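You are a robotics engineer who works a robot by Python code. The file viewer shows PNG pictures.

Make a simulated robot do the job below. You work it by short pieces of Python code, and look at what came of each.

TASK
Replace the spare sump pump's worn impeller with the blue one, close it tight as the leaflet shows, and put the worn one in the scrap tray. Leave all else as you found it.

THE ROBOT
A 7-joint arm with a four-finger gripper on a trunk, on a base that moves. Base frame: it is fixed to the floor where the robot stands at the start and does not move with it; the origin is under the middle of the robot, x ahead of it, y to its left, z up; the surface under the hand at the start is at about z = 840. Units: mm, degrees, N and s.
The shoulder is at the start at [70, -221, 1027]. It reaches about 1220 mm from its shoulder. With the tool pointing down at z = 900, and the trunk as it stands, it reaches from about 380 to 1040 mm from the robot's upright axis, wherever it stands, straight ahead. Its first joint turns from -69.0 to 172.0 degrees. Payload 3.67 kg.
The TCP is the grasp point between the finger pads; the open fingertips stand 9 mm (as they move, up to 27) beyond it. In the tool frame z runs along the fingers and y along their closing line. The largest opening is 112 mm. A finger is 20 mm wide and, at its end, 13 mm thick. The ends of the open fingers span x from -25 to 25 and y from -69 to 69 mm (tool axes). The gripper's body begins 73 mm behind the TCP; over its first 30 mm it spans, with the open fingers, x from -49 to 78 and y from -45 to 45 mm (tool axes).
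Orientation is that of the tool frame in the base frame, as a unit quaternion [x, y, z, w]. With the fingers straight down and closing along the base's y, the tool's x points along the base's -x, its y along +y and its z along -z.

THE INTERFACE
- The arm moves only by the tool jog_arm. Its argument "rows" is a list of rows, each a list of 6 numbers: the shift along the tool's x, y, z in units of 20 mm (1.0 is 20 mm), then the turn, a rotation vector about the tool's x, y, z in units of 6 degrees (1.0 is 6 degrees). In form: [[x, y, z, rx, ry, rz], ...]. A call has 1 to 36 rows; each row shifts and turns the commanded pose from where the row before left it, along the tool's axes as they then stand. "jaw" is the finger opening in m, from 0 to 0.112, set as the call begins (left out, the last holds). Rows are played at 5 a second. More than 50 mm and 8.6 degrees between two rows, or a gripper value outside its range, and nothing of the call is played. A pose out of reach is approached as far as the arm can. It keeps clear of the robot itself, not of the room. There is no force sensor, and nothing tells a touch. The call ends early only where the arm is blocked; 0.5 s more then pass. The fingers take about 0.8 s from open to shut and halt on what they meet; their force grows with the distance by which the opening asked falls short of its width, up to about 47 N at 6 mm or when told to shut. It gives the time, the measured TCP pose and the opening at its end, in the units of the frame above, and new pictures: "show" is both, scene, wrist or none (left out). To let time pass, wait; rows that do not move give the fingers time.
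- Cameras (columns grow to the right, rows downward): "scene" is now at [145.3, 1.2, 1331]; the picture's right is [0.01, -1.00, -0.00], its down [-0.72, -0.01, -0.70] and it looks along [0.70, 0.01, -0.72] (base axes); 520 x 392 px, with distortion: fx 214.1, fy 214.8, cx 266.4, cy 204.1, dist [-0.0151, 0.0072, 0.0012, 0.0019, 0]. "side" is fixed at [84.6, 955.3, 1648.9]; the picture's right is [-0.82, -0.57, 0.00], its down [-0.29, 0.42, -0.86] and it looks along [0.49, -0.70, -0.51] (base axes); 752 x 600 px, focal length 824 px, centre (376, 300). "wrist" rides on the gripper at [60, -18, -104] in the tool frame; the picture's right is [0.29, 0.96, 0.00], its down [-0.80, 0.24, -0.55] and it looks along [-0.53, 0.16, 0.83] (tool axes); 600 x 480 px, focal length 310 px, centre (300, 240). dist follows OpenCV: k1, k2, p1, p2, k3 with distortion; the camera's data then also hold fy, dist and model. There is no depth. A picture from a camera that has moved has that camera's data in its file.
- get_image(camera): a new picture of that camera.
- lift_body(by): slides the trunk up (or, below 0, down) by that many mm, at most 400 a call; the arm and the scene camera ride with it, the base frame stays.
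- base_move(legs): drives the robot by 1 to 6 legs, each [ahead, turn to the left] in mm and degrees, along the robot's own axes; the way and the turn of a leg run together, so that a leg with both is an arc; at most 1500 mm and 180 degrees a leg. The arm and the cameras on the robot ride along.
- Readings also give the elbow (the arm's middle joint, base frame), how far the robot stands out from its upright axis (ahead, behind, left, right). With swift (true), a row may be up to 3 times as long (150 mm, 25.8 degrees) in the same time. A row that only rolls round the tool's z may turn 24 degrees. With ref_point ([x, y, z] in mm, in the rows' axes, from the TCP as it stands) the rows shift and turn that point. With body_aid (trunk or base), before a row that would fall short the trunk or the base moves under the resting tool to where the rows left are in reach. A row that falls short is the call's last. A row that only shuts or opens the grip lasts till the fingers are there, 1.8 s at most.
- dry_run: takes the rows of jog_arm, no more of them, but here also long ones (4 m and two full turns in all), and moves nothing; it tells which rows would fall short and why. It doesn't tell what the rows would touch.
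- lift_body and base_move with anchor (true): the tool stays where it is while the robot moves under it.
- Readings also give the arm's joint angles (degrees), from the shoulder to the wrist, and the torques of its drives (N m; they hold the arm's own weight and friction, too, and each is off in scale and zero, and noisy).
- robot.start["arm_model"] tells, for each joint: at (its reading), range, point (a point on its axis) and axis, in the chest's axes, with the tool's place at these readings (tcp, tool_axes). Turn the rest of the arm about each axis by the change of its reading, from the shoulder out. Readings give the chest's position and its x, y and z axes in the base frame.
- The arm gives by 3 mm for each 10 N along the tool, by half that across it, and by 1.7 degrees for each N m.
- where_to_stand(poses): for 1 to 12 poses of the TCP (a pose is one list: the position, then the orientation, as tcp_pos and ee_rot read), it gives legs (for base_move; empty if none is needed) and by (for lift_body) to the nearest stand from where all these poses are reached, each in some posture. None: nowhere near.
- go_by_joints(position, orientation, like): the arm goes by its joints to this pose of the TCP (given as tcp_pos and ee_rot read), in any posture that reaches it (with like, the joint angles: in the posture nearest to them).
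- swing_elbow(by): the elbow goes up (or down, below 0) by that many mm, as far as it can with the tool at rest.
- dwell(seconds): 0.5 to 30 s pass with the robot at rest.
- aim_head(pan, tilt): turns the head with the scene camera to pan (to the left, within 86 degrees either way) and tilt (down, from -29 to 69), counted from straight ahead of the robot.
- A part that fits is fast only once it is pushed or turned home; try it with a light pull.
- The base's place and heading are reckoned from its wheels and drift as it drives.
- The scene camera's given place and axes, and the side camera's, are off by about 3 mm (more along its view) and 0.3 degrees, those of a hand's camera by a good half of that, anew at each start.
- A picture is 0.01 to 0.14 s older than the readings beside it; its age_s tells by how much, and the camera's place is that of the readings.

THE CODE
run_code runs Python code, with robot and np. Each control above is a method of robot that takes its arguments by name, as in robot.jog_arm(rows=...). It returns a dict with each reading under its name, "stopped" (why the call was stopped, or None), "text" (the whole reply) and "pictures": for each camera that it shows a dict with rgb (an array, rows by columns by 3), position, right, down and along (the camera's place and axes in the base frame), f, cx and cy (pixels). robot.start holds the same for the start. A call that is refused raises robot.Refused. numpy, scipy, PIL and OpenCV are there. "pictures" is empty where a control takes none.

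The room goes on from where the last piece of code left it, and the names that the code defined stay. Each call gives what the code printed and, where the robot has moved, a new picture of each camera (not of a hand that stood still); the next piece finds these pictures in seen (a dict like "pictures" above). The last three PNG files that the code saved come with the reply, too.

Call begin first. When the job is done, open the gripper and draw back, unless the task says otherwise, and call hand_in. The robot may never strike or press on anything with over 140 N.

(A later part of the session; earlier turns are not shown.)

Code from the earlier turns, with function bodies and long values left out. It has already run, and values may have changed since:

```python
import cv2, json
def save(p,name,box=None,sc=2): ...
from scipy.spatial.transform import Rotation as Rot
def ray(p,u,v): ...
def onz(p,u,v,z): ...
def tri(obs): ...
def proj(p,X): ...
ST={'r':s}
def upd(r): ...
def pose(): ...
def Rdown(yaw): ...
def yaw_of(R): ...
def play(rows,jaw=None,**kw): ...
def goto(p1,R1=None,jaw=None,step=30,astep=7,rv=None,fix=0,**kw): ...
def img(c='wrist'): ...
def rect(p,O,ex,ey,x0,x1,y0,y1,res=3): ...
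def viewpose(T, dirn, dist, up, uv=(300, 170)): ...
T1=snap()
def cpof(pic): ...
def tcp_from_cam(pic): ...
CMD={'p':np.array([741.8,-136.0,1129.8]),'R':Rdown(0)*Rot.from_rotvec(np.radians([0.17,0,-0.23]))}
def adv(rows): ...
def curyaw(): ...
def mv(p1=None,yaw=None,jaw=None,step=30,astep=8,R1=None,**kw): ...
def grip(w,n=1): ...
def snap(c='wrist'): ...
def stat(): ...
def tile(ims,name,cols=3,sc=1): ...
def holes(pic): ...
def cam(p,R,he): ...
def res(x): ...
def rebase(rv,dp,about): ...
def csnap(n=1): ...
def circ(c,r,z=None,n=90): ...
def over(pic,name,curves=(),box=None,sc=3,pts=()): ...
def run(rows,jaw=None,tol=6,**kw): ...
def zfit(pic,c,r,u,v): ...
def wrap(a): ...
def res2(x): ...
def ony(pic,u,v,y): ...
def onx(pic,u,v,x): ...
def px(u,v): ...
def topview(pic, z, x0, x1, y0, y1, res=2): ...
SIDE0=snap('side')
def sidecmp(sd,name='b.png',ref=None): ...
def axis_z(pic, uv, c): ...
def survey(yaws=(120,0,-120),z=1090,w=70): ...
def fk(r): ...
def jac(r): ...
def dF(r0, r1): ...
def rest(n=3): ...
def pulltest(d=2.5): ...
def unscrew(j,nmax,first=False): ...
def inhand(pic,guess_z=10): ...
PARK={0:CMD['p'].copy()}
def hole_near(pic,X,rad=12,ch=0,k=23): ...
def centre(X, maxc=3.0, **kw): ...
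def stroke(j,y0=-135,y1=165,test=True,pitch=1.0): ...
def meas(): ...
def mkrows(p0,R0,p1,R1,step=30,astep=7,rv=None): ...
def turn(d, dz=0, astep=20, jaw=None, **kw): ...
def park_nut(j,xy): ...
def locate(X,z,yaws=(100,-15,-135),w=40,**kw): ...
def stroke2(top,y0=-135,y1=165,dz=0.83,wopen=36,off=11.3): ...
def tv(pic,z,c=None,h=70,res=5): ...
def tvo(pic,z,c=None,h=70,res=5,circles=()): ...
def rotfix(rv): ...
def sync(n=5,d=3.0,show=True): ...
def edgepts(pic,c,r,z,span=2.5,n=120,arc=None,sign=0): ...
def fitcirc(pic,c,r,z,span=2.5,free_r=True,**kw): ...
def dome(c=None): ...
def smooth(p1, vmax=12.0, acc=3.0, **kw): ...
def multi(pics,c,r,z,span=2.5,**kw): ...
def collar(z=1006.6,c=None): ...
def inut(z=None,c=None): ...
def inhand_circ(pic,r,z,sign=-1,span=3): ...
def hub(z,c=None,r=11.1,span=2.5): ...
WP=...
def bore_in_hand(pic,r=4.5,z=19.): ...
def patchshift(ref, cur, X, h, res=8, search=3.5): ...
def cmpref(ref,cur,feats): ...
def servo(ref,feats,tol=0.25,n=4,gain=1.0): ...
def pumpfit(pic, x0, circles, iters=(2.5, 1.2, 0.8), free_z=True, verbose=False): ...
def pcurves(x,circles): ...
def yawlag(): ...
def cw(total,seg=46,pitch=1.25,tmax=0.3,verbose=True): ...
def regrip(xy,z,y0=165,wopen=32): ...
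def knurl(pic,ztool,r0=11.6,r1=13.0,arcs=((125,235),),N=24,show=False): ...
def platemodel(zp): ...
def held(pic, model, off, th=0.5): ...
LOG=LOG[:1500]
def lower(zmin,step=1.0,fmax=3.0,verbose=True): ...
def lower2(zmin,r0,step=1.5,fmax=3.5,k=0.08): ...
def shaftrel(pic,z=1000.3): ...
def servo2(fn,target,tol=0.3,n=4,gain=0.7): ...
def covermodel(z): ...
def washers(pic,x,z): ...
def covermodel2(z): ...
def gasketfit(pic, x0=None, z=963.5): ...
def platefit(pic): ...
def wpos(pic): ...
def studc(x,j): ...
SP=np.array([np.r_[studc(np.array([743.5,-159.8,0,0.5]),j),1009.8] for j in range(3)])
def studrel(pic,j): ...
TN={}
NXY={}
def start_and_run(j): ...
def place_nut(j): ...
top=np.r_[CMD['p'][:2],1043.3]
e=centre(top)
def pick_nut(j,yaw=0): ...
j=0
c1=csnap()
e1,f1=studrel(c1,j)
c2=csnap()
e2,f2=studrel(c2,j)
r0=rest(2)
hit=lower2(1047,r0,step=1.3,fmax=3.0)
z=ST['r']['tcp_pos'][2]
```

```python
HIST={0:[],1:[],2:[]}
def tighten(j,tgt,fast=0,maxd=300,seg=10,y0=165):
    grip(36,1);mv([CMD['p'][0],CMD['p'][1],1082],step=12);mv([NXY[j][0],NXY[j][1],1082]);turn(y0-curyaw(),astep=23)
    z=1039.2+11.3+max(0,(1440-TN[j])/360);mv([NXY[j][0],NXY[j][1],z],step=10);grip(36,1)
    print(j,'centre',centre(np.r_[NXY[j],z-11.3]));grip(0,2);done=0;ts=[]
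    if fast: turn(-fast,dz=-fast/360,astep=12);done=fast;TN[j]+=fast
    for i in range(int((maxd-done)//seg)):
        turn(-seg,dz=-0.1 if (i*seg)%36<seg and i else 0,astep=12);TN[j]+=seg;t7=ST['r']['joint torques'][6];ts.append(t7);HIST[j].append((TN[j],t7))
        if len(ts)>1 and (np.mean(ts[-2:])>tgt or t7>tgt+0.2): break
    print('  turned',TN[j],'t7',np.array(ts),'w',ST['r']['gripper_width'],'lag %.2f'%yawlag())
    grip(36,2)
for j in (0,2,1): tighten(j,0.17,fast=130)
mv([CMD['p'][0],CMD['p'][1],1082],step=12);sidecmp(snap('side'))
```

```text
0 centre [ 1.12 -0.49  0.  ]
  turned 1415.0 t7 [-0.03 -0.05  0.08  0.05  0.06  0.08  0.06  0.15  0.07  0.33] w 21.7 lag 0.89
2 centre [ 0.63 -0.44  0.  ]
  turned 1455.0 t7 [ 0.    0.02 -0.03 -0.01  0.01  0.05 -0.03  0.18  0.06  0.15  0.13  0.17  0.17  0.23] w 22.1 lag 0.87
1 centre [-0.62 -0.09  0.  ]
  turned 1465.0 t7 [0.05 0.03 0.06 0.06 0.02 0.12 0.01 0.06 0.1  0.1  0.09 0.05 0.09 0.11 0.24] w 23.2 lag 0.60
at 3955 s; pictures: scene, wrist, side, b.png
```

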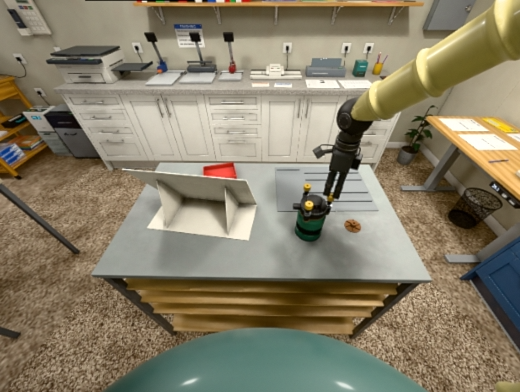

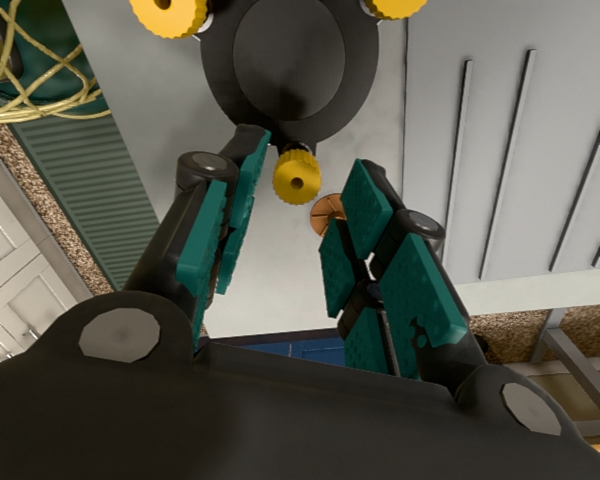

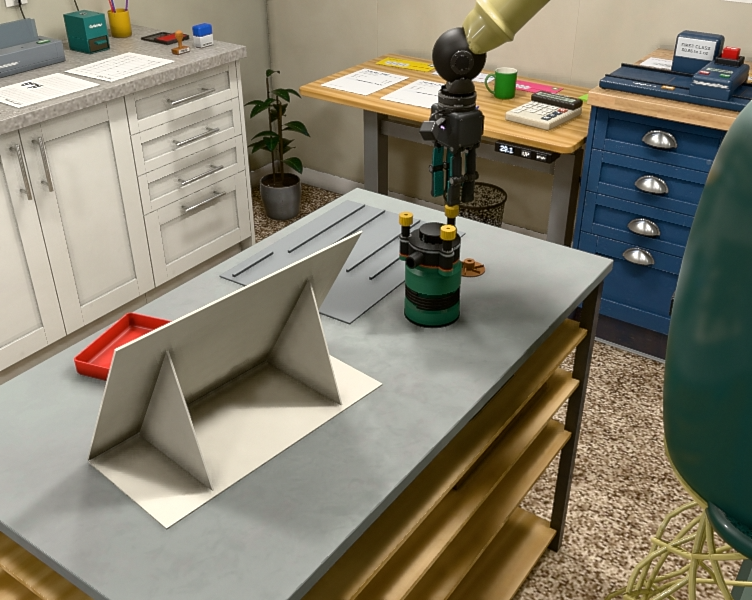

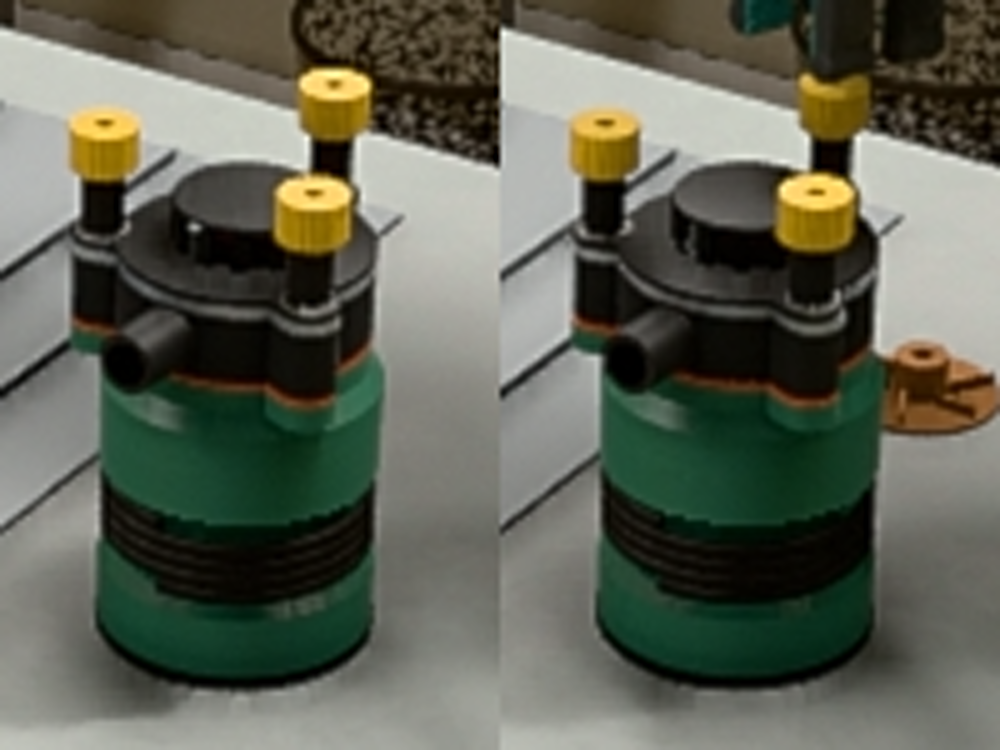

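```python
NXY[0]=NXY[0]+[0.6,-0.3];NXY[2]=NXY[2]+[0.3,-0.2];NXY[1]=NXY[1]+[-0.3,0]
for j in (0,2,1):
    tighten(j,0.40,maxd=160,seg=8,y0=90)
    sd=snap('side');d=np.abs(sd['rgb'][250:330,400:465].astype(int)-SIDE0['rgb'][250:330,400:465]).mean();print('  side diff',d)
mv([CMD['p'][0],CMD['p'][1],1090],step=12);o,pics=survey((120,0,-120),z=1090,w=100);sidecmp(snap('side'))
```

```text
0 centre [-0.81 -0.25  0.  ]
  turned 1527.0 t7 [0.15 0.05 0.15 0.14 0.14 0.25 0.23 0.24 0.24 0.13 0.3  0.2  0.41 0.58] w 22.1 lag 1.49
  side diff 9.092051282051282
2 centre [2.38 1.49 0.  ]
  turned 1551.0 t7 [ 0.17  0.12  0.28  0.17  0.24  0.19  0.19  0.22  0.2  -0.12  0.55  1.04] w 21.9 lag 1.87
  side diff 8.95897435897436
1 centre [-0.75  0.36  0.  ]
  turned 1561.0 t7 [ 0.25  0.28  0.18  0.24  0.14  0.18  0.26  0.24  0.36 -0.57  0.53  0.93] w 22.3 lag 2.10
  side diff 9.442435897435898
0 3 [ 0.85 -0.29  0.02] [0.18 0.94 0.87]
1 3 [ 0.89 -0.28 -0.28] [0.47 0.72 0.78]
2 3 [ 0.92 -0.49 -0.27] [0.29 0.78 0.67]
at 4009 s; pictures: scene, wrist, side, b.png
```

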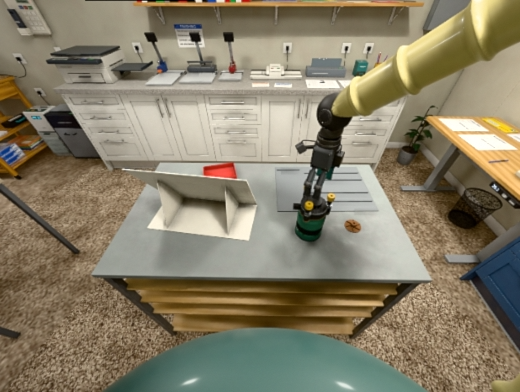

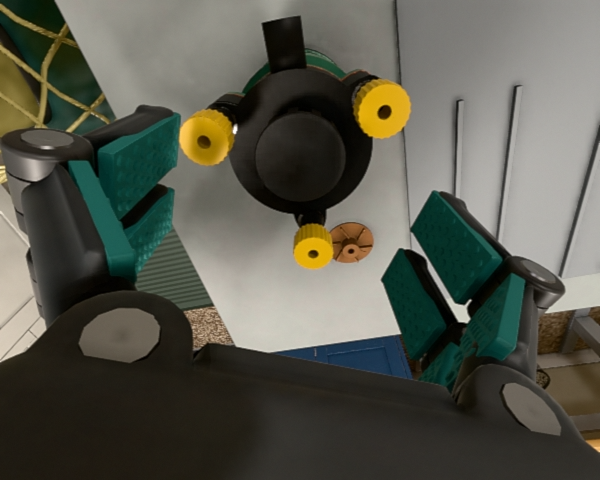

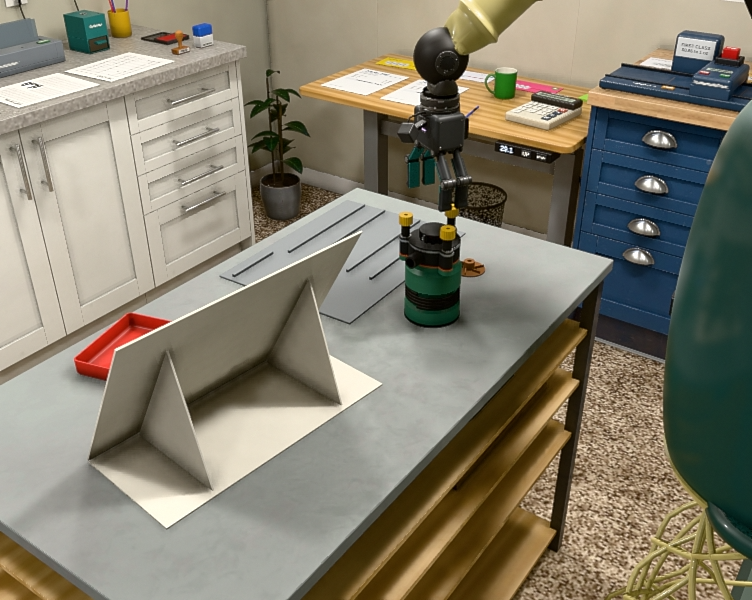

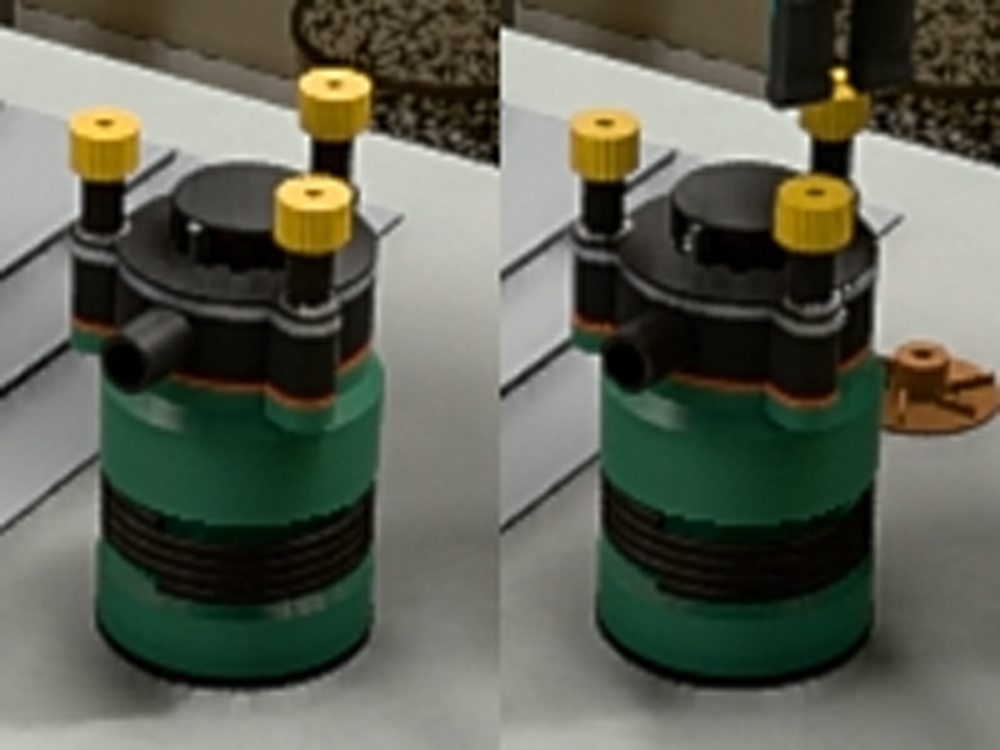

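```python
TR=np.array([onz(T1,u/2,v/2,868) for u,v in [(262,55),(606,2),(634,272),(352,308)]]);print(TR,TR.mean(0))
mv(CMD['p']+[0,0,10]);turn(-curyaw());mv([WP[0],WP[1],1100],0,jaw=32);mv([WP[0],WP[1],915]);grip(32,1)
zh=861.0
c=csnap();d=fitcirc(c,WP,4.5,zh,span=3,sign=1,free_r=False);print(d,WP)
mv([d[0],d[1],890],step=8);grip(32,1);c=csnap();d=fitcirc(c,d,4.5,zh,span=2,sign=1,free_r=False);print(d)
mv([d[0],d[1],885]);print(lower(880,step=1.5,fmax=2.5));grip(0,2);stat()
mv(CMD['p']+[0,0,30],step=8);mv(CMD['p']*[1,1,0]+[0,0,1130]);stat()
T=TR.mean(0)
rows=mkrows(CMD['p'],CMD['R'],[1050,-100,1130],Rdown(0))
rows2=mkrows([1050,-100,1130],Rdown(0),[T[0],T[1],1000],Rdown(0),step=40)+mkrows([T[0],T[1],1000],Rdown(0),[T[0],T[1],880],Rdown(0),step=40)
print(robot.dry_run(rows=rows+rows2)['text'])
print(robot.where_to_stand(poses=[[T[0],T[1],z]+list(Rdown(0).as_quat()) for z in (880,1000)])['text'])
```

```text
[[1127.99  339.76  868.  ]
 [1165.37  188.86  868.  ]
 [1053.34  159.53  868.  ]
 [1015.33  311.19  868.  ]] [1090.51  249.84  868.  ]
[ 770.23 -343.85    4.5     0.42] [ 769.99 -344.98  878.19]
[ 768.47 -343.41    4.5     0.67]
  z 883.5 meas 882.9 F [-0.69 -0.35  1.59]
  z 882.0 meas 881.8 F [-0.32  0.33  1.11]
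  z 880.5 meas 880.3 F [-0.81  0.01  1.19]
  z 880.0 meas 879.9 F [-0.76  0.14  0.68]
False
t 4022.4 cmd [ 768.49 -343.38  879.99] yaw -0.0 dp [ 0.91 -0.72 -0.19] drot [-0.11  0.23  0.46] w 0.1 q7 46.1 tau [30.63, -13.52, 15.21, -2.3, 0.17, -0.33, -0.06]
t 4025.6 cmd [ 768.49 -343.38 1129.99] yaw -0.0 dp [ 0.31 -1.22 -1.49] drot [ 0.11 -0.    0.34] w 0.1 q7 39.9 tau [28.14, -22.27, 17.12, -6.2, 0.34, -0.37, -0.03]
would fall short: row 21, 22, 23 (row 21: the arm is stretched; short by 34.0 mm and 0.0 degrees; no clear posture reaches the last pose from here; it does with the base 200.0 mm ahead and 0.0 to the left; with body_aid the robot looks for a place from which the rows are in reach)
legs: [[0.0, 45.0], [212.1, 0.0], [0.0, -30.0]]
by: 0.0
at 4026 s; pictures: scene, wrist, side
```

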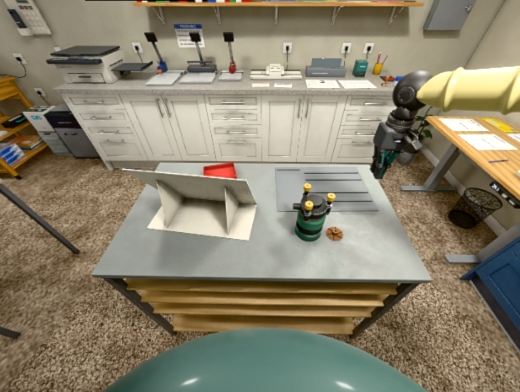

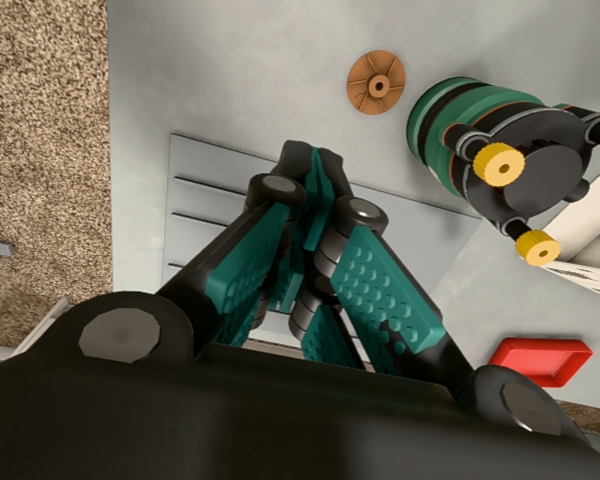

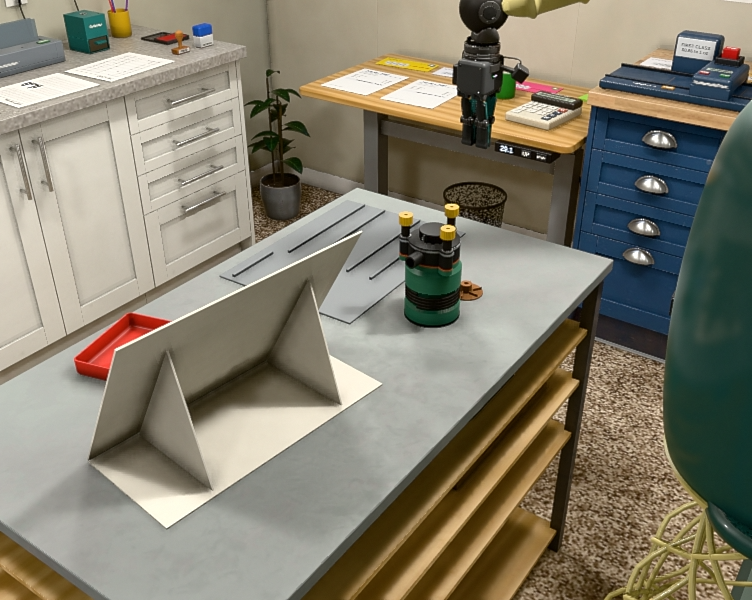

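```python
over(c,'a.png',[circ(d,4.5,zh),circ(d,11.1,zh)],sc=2)
for cp,cR,r in LOG[-18:]: print(r['clock'],cp,r['tcp_pos'],r['gripper_width'],r['joint torques'])
n=csnap();uv=hole_near(n,[727,-280,861],rad=25);print(uv,onz(n,378.5,86,861))
```

```text
4015.2 [ 769.99 -344.98  914.99] [769.7, -346.6, 912.7] 32.0 [30.16, -13.83, 15.68, -2.71, 0.11, -0.14, 0.06]
4015.6 [ 769.99 -344.98  914.99] [769.8, -346.5, 912.8] 32.0 [30.94, -14.17, 15.44, -2.48, 0.2, -0.31, 0.01]
4016.9 [ 770.19 -343.88  889.99] [770.4, -345.2, 889.9] 32.0 [31.43, -13.32, 14.77, -2.44, 0.14, -0.13, -0.05]
4017.1 [ 770.19 -343.88  889.99] [770.5, -345.3, 889.9] 32.0 [30.65, -13.08, 15.91, -2.13, 0.23, -0.2, 0.03]
4017.8 [ 768.49 -343.38  884.99] [769.0, -344.8, 884.2] 32.0 [31.02, -12.93, 15.77, -2.12, 0.19, -0.21, -0.03]
4018.0 [ 768.49 -343.38  884.99] [769.2, -344.6, 884.3] 32.0 [30.35, -12.36, 15.82, -2.22, 0.25, -0.22, 0.02]
4018.3 [ 768.49 -343.38  884.99] [769.1, -344.6, 884.4] 32.0 [30.45, -12.58, 15.26, -2.46, 0.03, -0.32, -0.04]
4018.8 [ 768.49 -343.38  883.49] [769.7, -343.5, 882.8] 32.0 [31.24, -13.13, 15.16, -2.65, 0.11, -0.28, 0.05]
4019.1 [ 768.49 -343.38  883.49] [769.5, -343.6, 882.9] 32.0 [31.55, -12.36, 15.39, -2.31, 0.25, -0.3, 0.05]
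4019.6 [ 768.49 -343.38  881.99] [769.9, -343.8, 881.8] 32.0 [30.49, -13.6, 15.18, -2.3, 0.18, -0.13, -0.07]
4019.9 [ 768.49 -343.38  881.99] [769.8, -343.8, 881.8] 32.0 [31.29, -13.15, 15.45, -2.18, 0.15, -0.34, 0.02]
4020.5 [ 768.49 -343.38  880.49] [769.6, -343.7, 880.4] 32.0 [30.64, -12.2, 14.81, -2.67, 0.12, -0.26, -0.02]
4020.8 [ 768.49 -343.38  880.49] [769.7, -343.7, 880.3] 32.0 [31.34, -12.77, 15.32, -1.95, 0.11, -0.35, 0.0]
4021.3 [ 768.49 -343.38  879.99] [769.7, -343.5, 879.9] 32.0 [30.92, -13.04, 15.27, -2.17, 0.08, -0.33, -0.03]
4021.6 [ 768.49 -343.38  879.99] [769.6, -343.6, 879.9] 32.0 [31.02, -12.66, 15.16, -1.91, 0.22, -0.26, -0.02]
4022.4 [ 768.49 -343.38  879.99] [769.4, -344.1, 879.8] 0.1 [30.63, -13.52, 15.21, -2.3, 0.17, -0.33, -0.06]
4023.5 [ 768.49 -343.38  909.99] [768.4, -343.1, 909.2] 0.1 [30.18, -15.18, 14.73, -2.97, 0.27, -0.37, 0.0]
4025.6 [ 768.49 -343.38 1129.99] [768.8, -344.6, 1128.5] 0.1 [28.14, -22.27, 17.12, -6.2, 0.34, -0.37, -0.03]
(np.float64(379.3338780168601), np.float64(86.48684212992372)) [ 728.01 -264.95  861.  ]
at 4026 s; pictures: a.png
```

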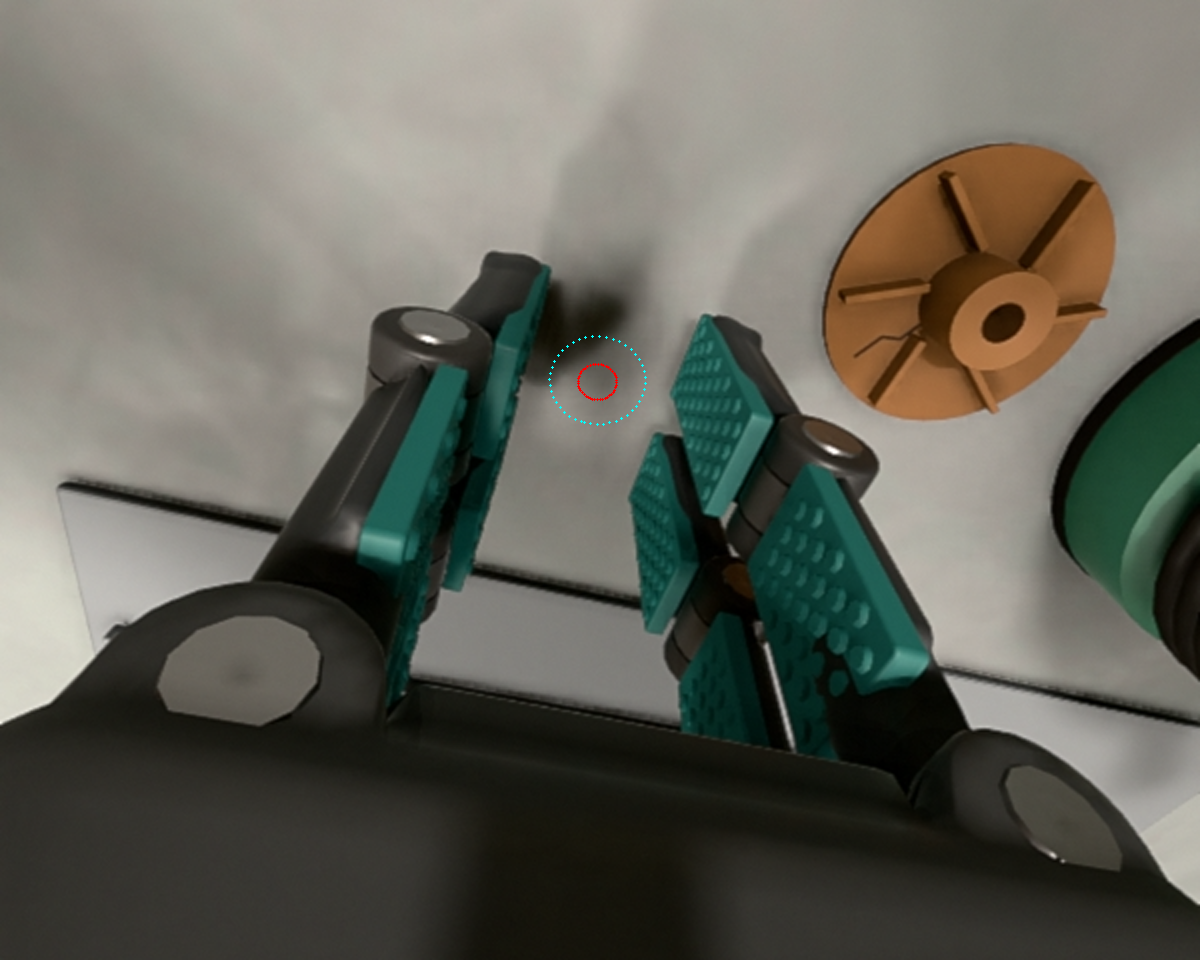

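```python
print(CMD['p'], curyaw())
stat()
pw=csnap(); ps=snap('side'); pc=snap('scene')
from PIL import Image
Image.fromarray(pw['rgb']).save('w.png'); Image.fromarray(ps['rgb']).save('s.png'); Image.fromarray(pc['rgb']).save('c.png')
```

```text
[ 768.49 -343.38 1129.99] -2.8249000307521015e-30
t 4025.6 cmd [ 768.49 -343.38 1129.99] yaw -0.0 dp [ 0.31 -1.22 -1.49] drot [ 0.11 -0.    0.34] w 0.1 q7 39.9 tau [28.14, -22.27, 17.12, -6.2, 0.34, -0.37, -0.03]
at 4026 s; pictures: w.png, s.png, c.png
```

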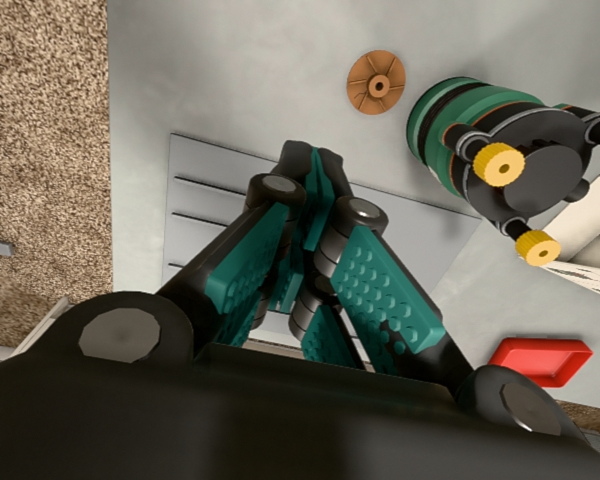

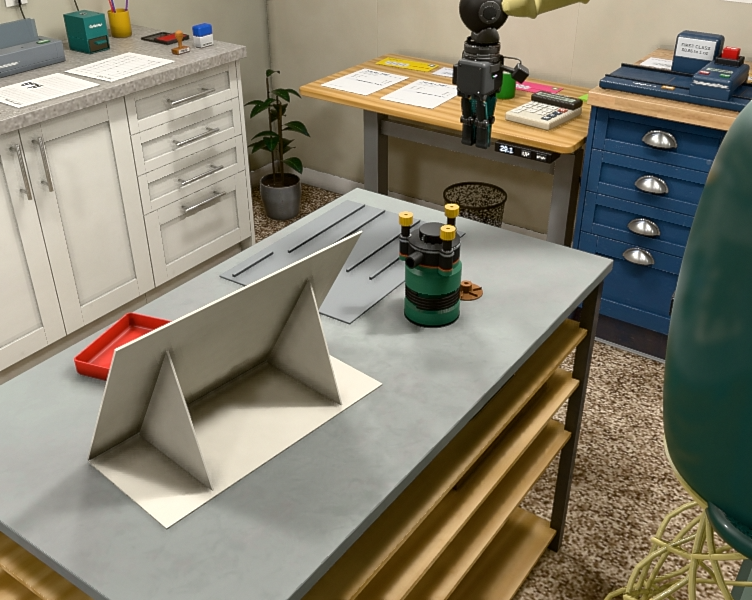

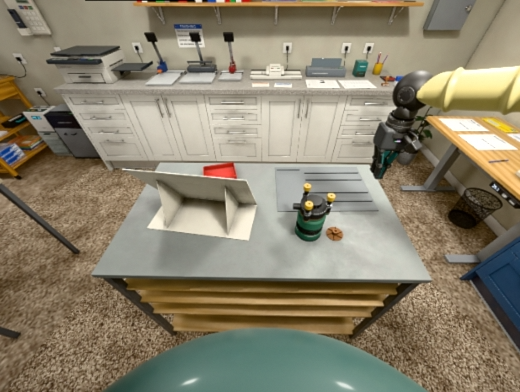

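```python
u,v=hole_near(pw,[728,-265,861],rad=12,ch=0)
print(u,v,onz(pw,u,v,861))
f1=fitcirc(pw,[728,-265],33.5,844,span=4); print(f1)
f2=fitcirc(pw,[728,-265],11,861,span=2.5); print(f2)
over(pw,'a.png',[circ(f1[:2],f1[2],844),circ(f2[:2],f2[2],861),circ([743,-160],50,840),circ([740,-211],12.5,1039)],box=(320,20,600,240),sc=4)
print(robot.start['arm_model'].keys())
```

```text
379.29054799610304 86.46073367510377 [ 728.18 -263.94  861.  ]
[ 728.02 -264.31   32.99    0.84]
[ 728.17 -264.04   11.21    0.96]
dict_keys(['at', 'range', 'point', 'axis', 'slides', 'tcp', 'tool_axes'])
at 4026 s; pictures: a.png
```

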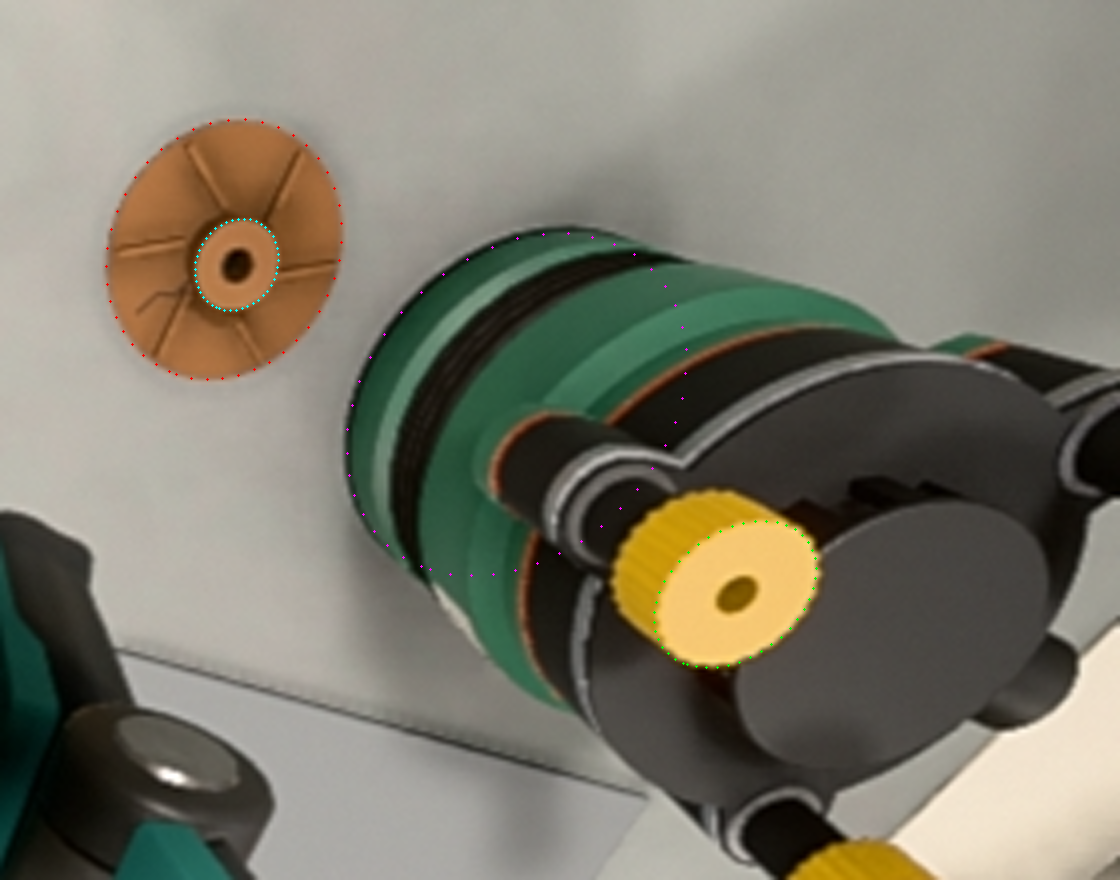

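```python
H=np.array([728.1,-264.1,858.0])
dv=np.array([728.1-740,-264.1+211,0]);dv/=np.linalg.norm(dv)
yawg=np.degrees(np.arctan2(dv[1],dv[0]))%360-180
TILT=13
Rg=Rot.from_rotvec(np.cross([0,0,1],dv)*np.radians(TILT))*Rdown(yawg)
print(yawg,Rg.as_matrix().round(3))
zt=Rg.apply([0,0,1])
Pg=H-zt*23.5     # tips (z=27) about 3.4 mm below H
print('Pg',Pg,'tips',Pg+zt*27,'low corner',Pg+Rg.apply([25,0,27]))
Ph=Pg-zt*200
rows=mkrows(CMD['p'],CMD['R'],Ph+[0,0,55],Rg,30,8)+mkrows(Ph+[0,0,55],Rg,Pg,Rg,30,8)
print(Ph,robot.dry_run(rows=rows)['text'])
```

```text
77.36840945997915 [[-0.21 -0.98  0.05]
 [-0.95  0.22  0.22]
 [-0.23  0.   -0.97]]
Pg [ 726.94 -269.26  880.9 ] tips [ 728.27 -263.33  854.59] low corner [ 722.95 -287.1   848.97]
[ 717.11 -313.16 1075.77] every row is in reach
at 4026 s; pictures: scene, wrist, side
```

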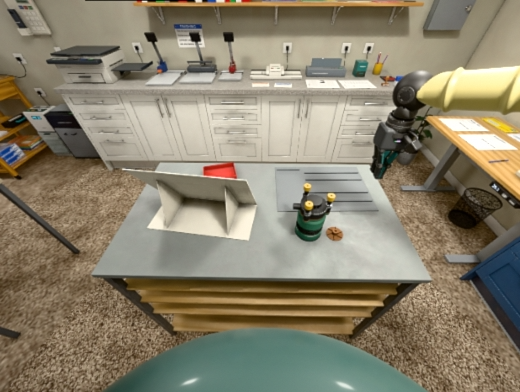

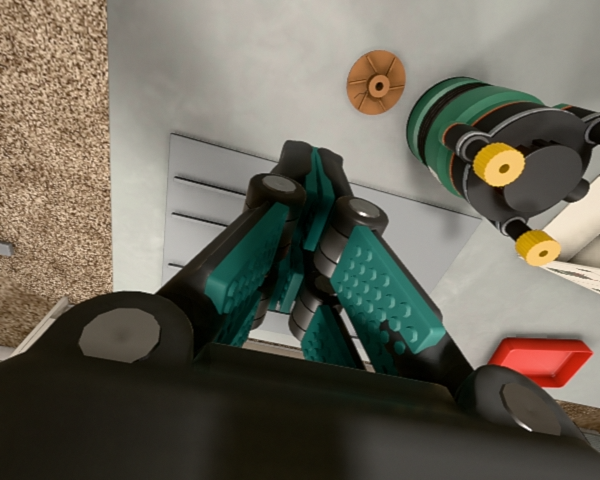

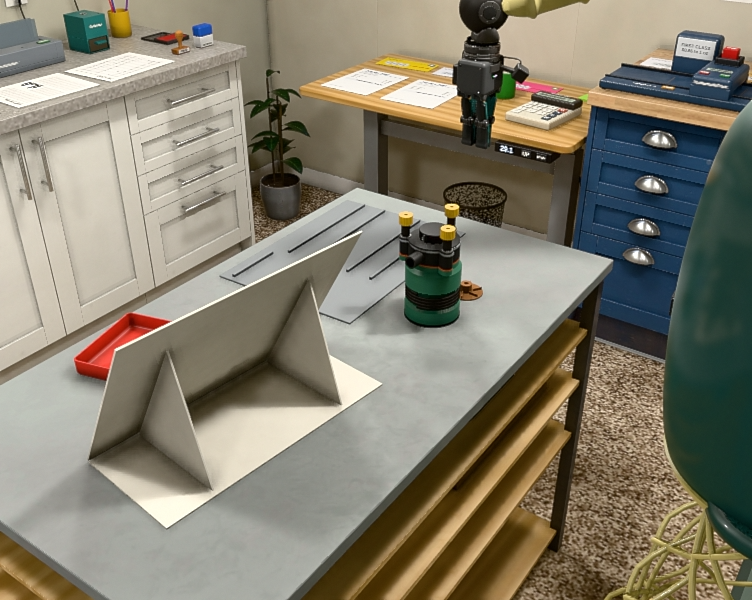

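```python
mv(Ph+[0,0,55],R1=Rg,jaw=32,step=20,astep=7)
smooth(Ph)
smooth(Pg-zt*100)
rest(2);stat()
pw=csnap();pc=snap('scene');ps=snap('side')
f2=fitcirc(pw,[728,-264],11,861,span=2.5); print(f2)
over(pw,'a.png',[circ(f2[:2],f2[2],861),circ(f2[:2],33,844)],sc=2)
tile([cv2.resize(pc['rgb'][120:260,270:410],(700,700),interpolation=cv2.INTER_CUBIC),cv2.resize(ps['rgb'][90:340,330:580],(700,700),interpolation=cv2.INTER_CUBIC)],'b.png',2)
```

```text
t 4033.9 cmd [ 721.99 -291.18  978.29] yaw 77.4 dp [ 0.11 -0.72  0.01] drot [0.15 0.   0.3 ] w 31.8 q7 -30.5 tau [26.48, -16.05, 17.12, -0.28, 0.36, 0.27, -0.09]
[ 728.64 -264.04   11.13    0.97]
at 4034 s; pictures: scene, wrist, side, a.png, b.png
```

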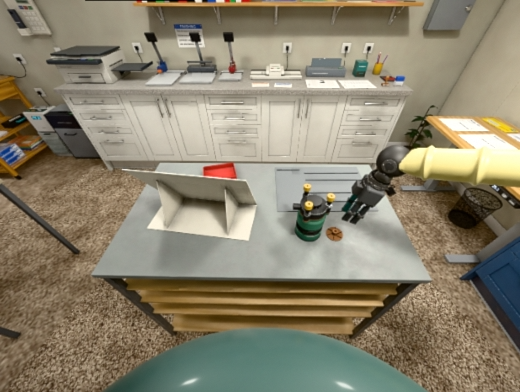

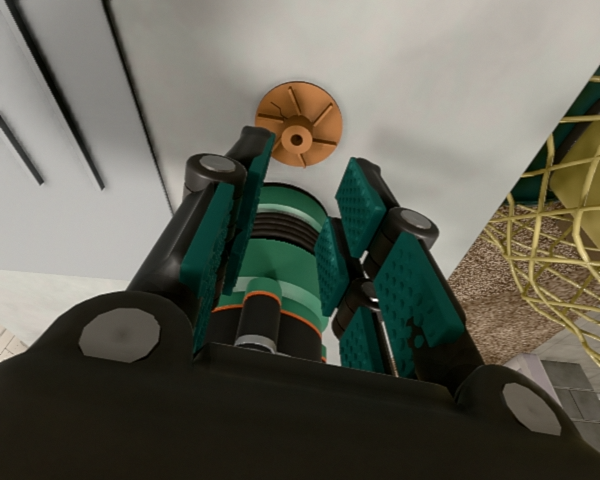

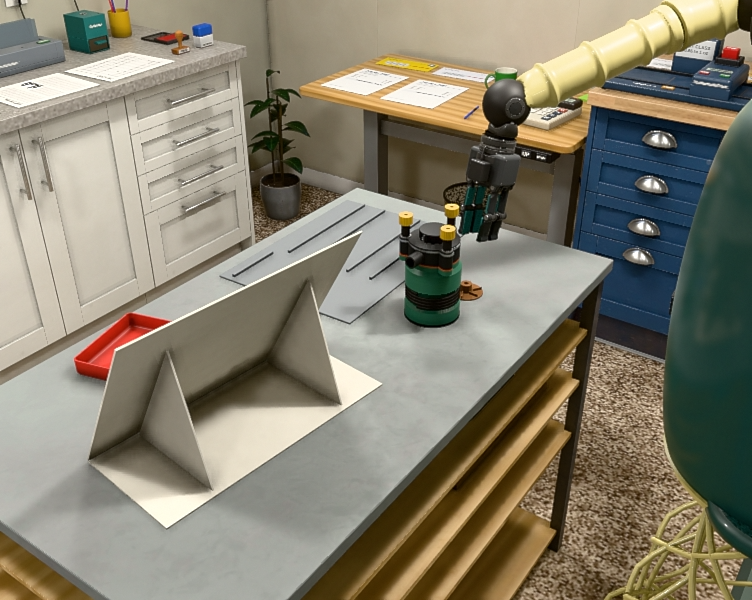

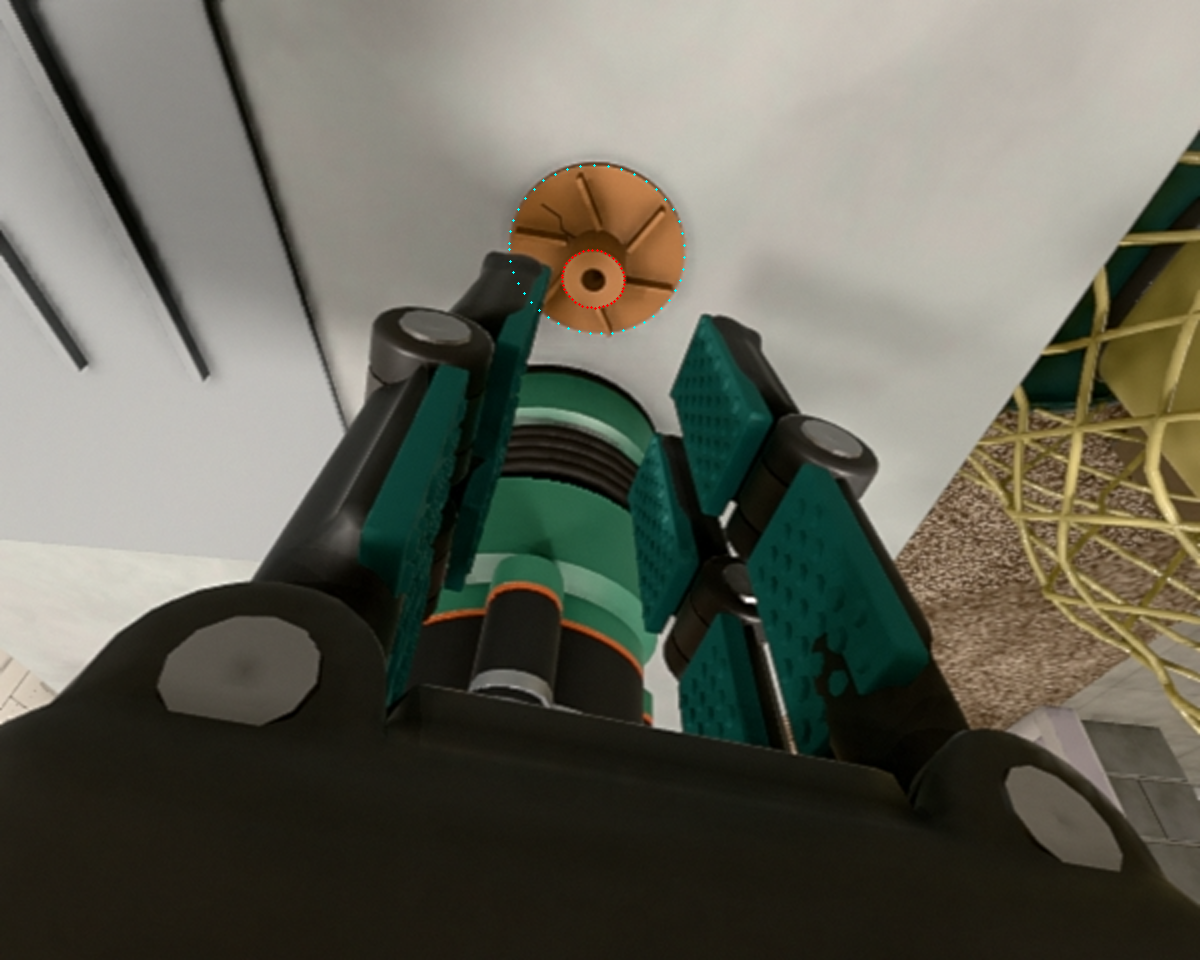

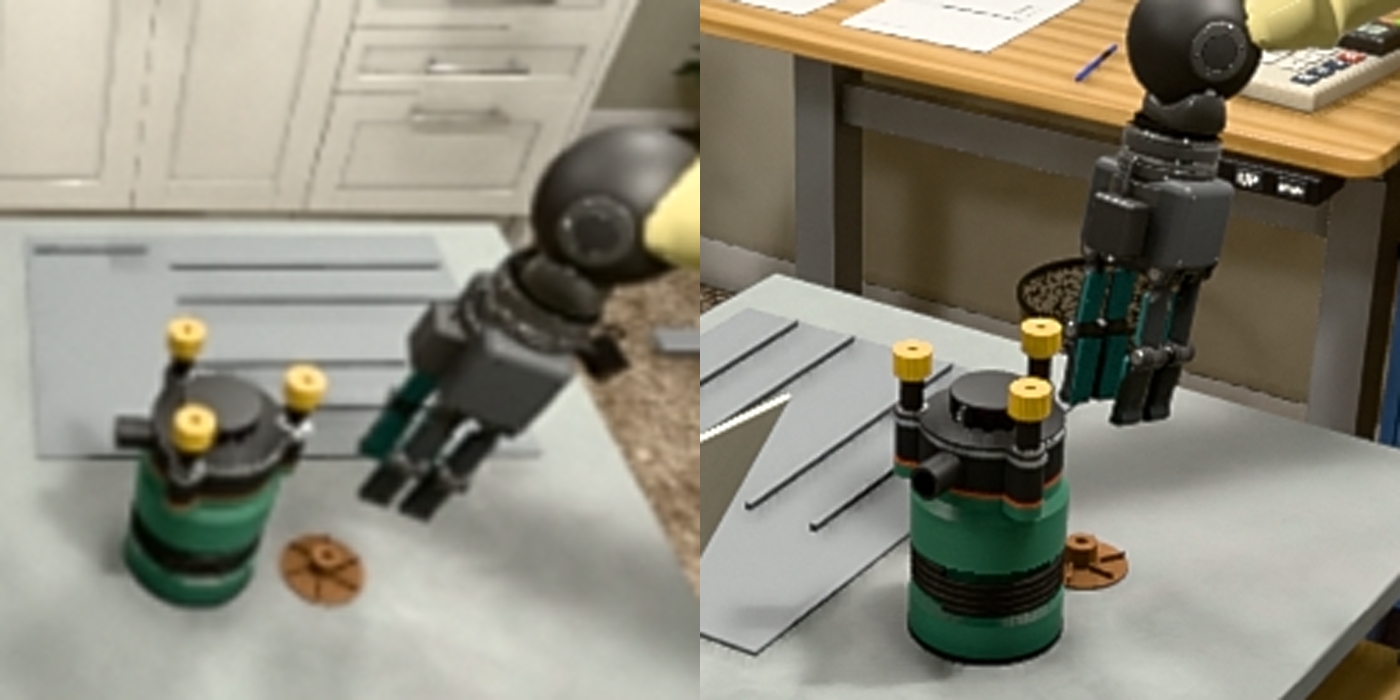

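```python
Pg=Pg+[0.4,0.5,-0.7]
r0=rest(2)
for s in (75,55,35,22):
    smooth(Pg-zt*s,vmax=8,acc=3); r=rest(2); F=dF(r0,r); print(s,F[:3].round(1)); r0=r
    if np.linalg.norm(F[:3])>7: break
stat()
pw=csnap();pc=snap('scene');ps=snap('side')
f2=fitcirc(pw,[728.6,-264],11,861,span=2.5); print(f2)
over(pw,'a.png',[circ(f2[:2],f2[2],861),circ(f2[:2],33,844)],sc=2)
tile([cv2.resize(pc['rgb'][120:260,270:410],(700,700),interpolation=cv2.INTER_CUBIC),cv2.resize(ps['rgb'][90:340,330:580],(700,700),interpolation=cv2.INTER_CUBIC)],'b.png',2)
```

```text
75 [-2.1 -2.3  1.8]
55 [-1.  -0.9  0.5]
35 [-1.5 -1.5  0.8]
22 [-0.7 -1.2  1.6]
t 4042.3 cmd [ 726.29 -273.58  901.59] yaw 77.4 dp [-0.29 -0.02 -0.99] drot [0.15 0.   0.3 ] w 31.8 q7 -27.4 tau [28.48, -11.54, 16.73, -0.5, 0.4, 0.19, -0.05]
[ 728.81 -263.5    11.13    0.91]
at 4042 s; pictures: scene, wrist, side, a.png, b.png
```

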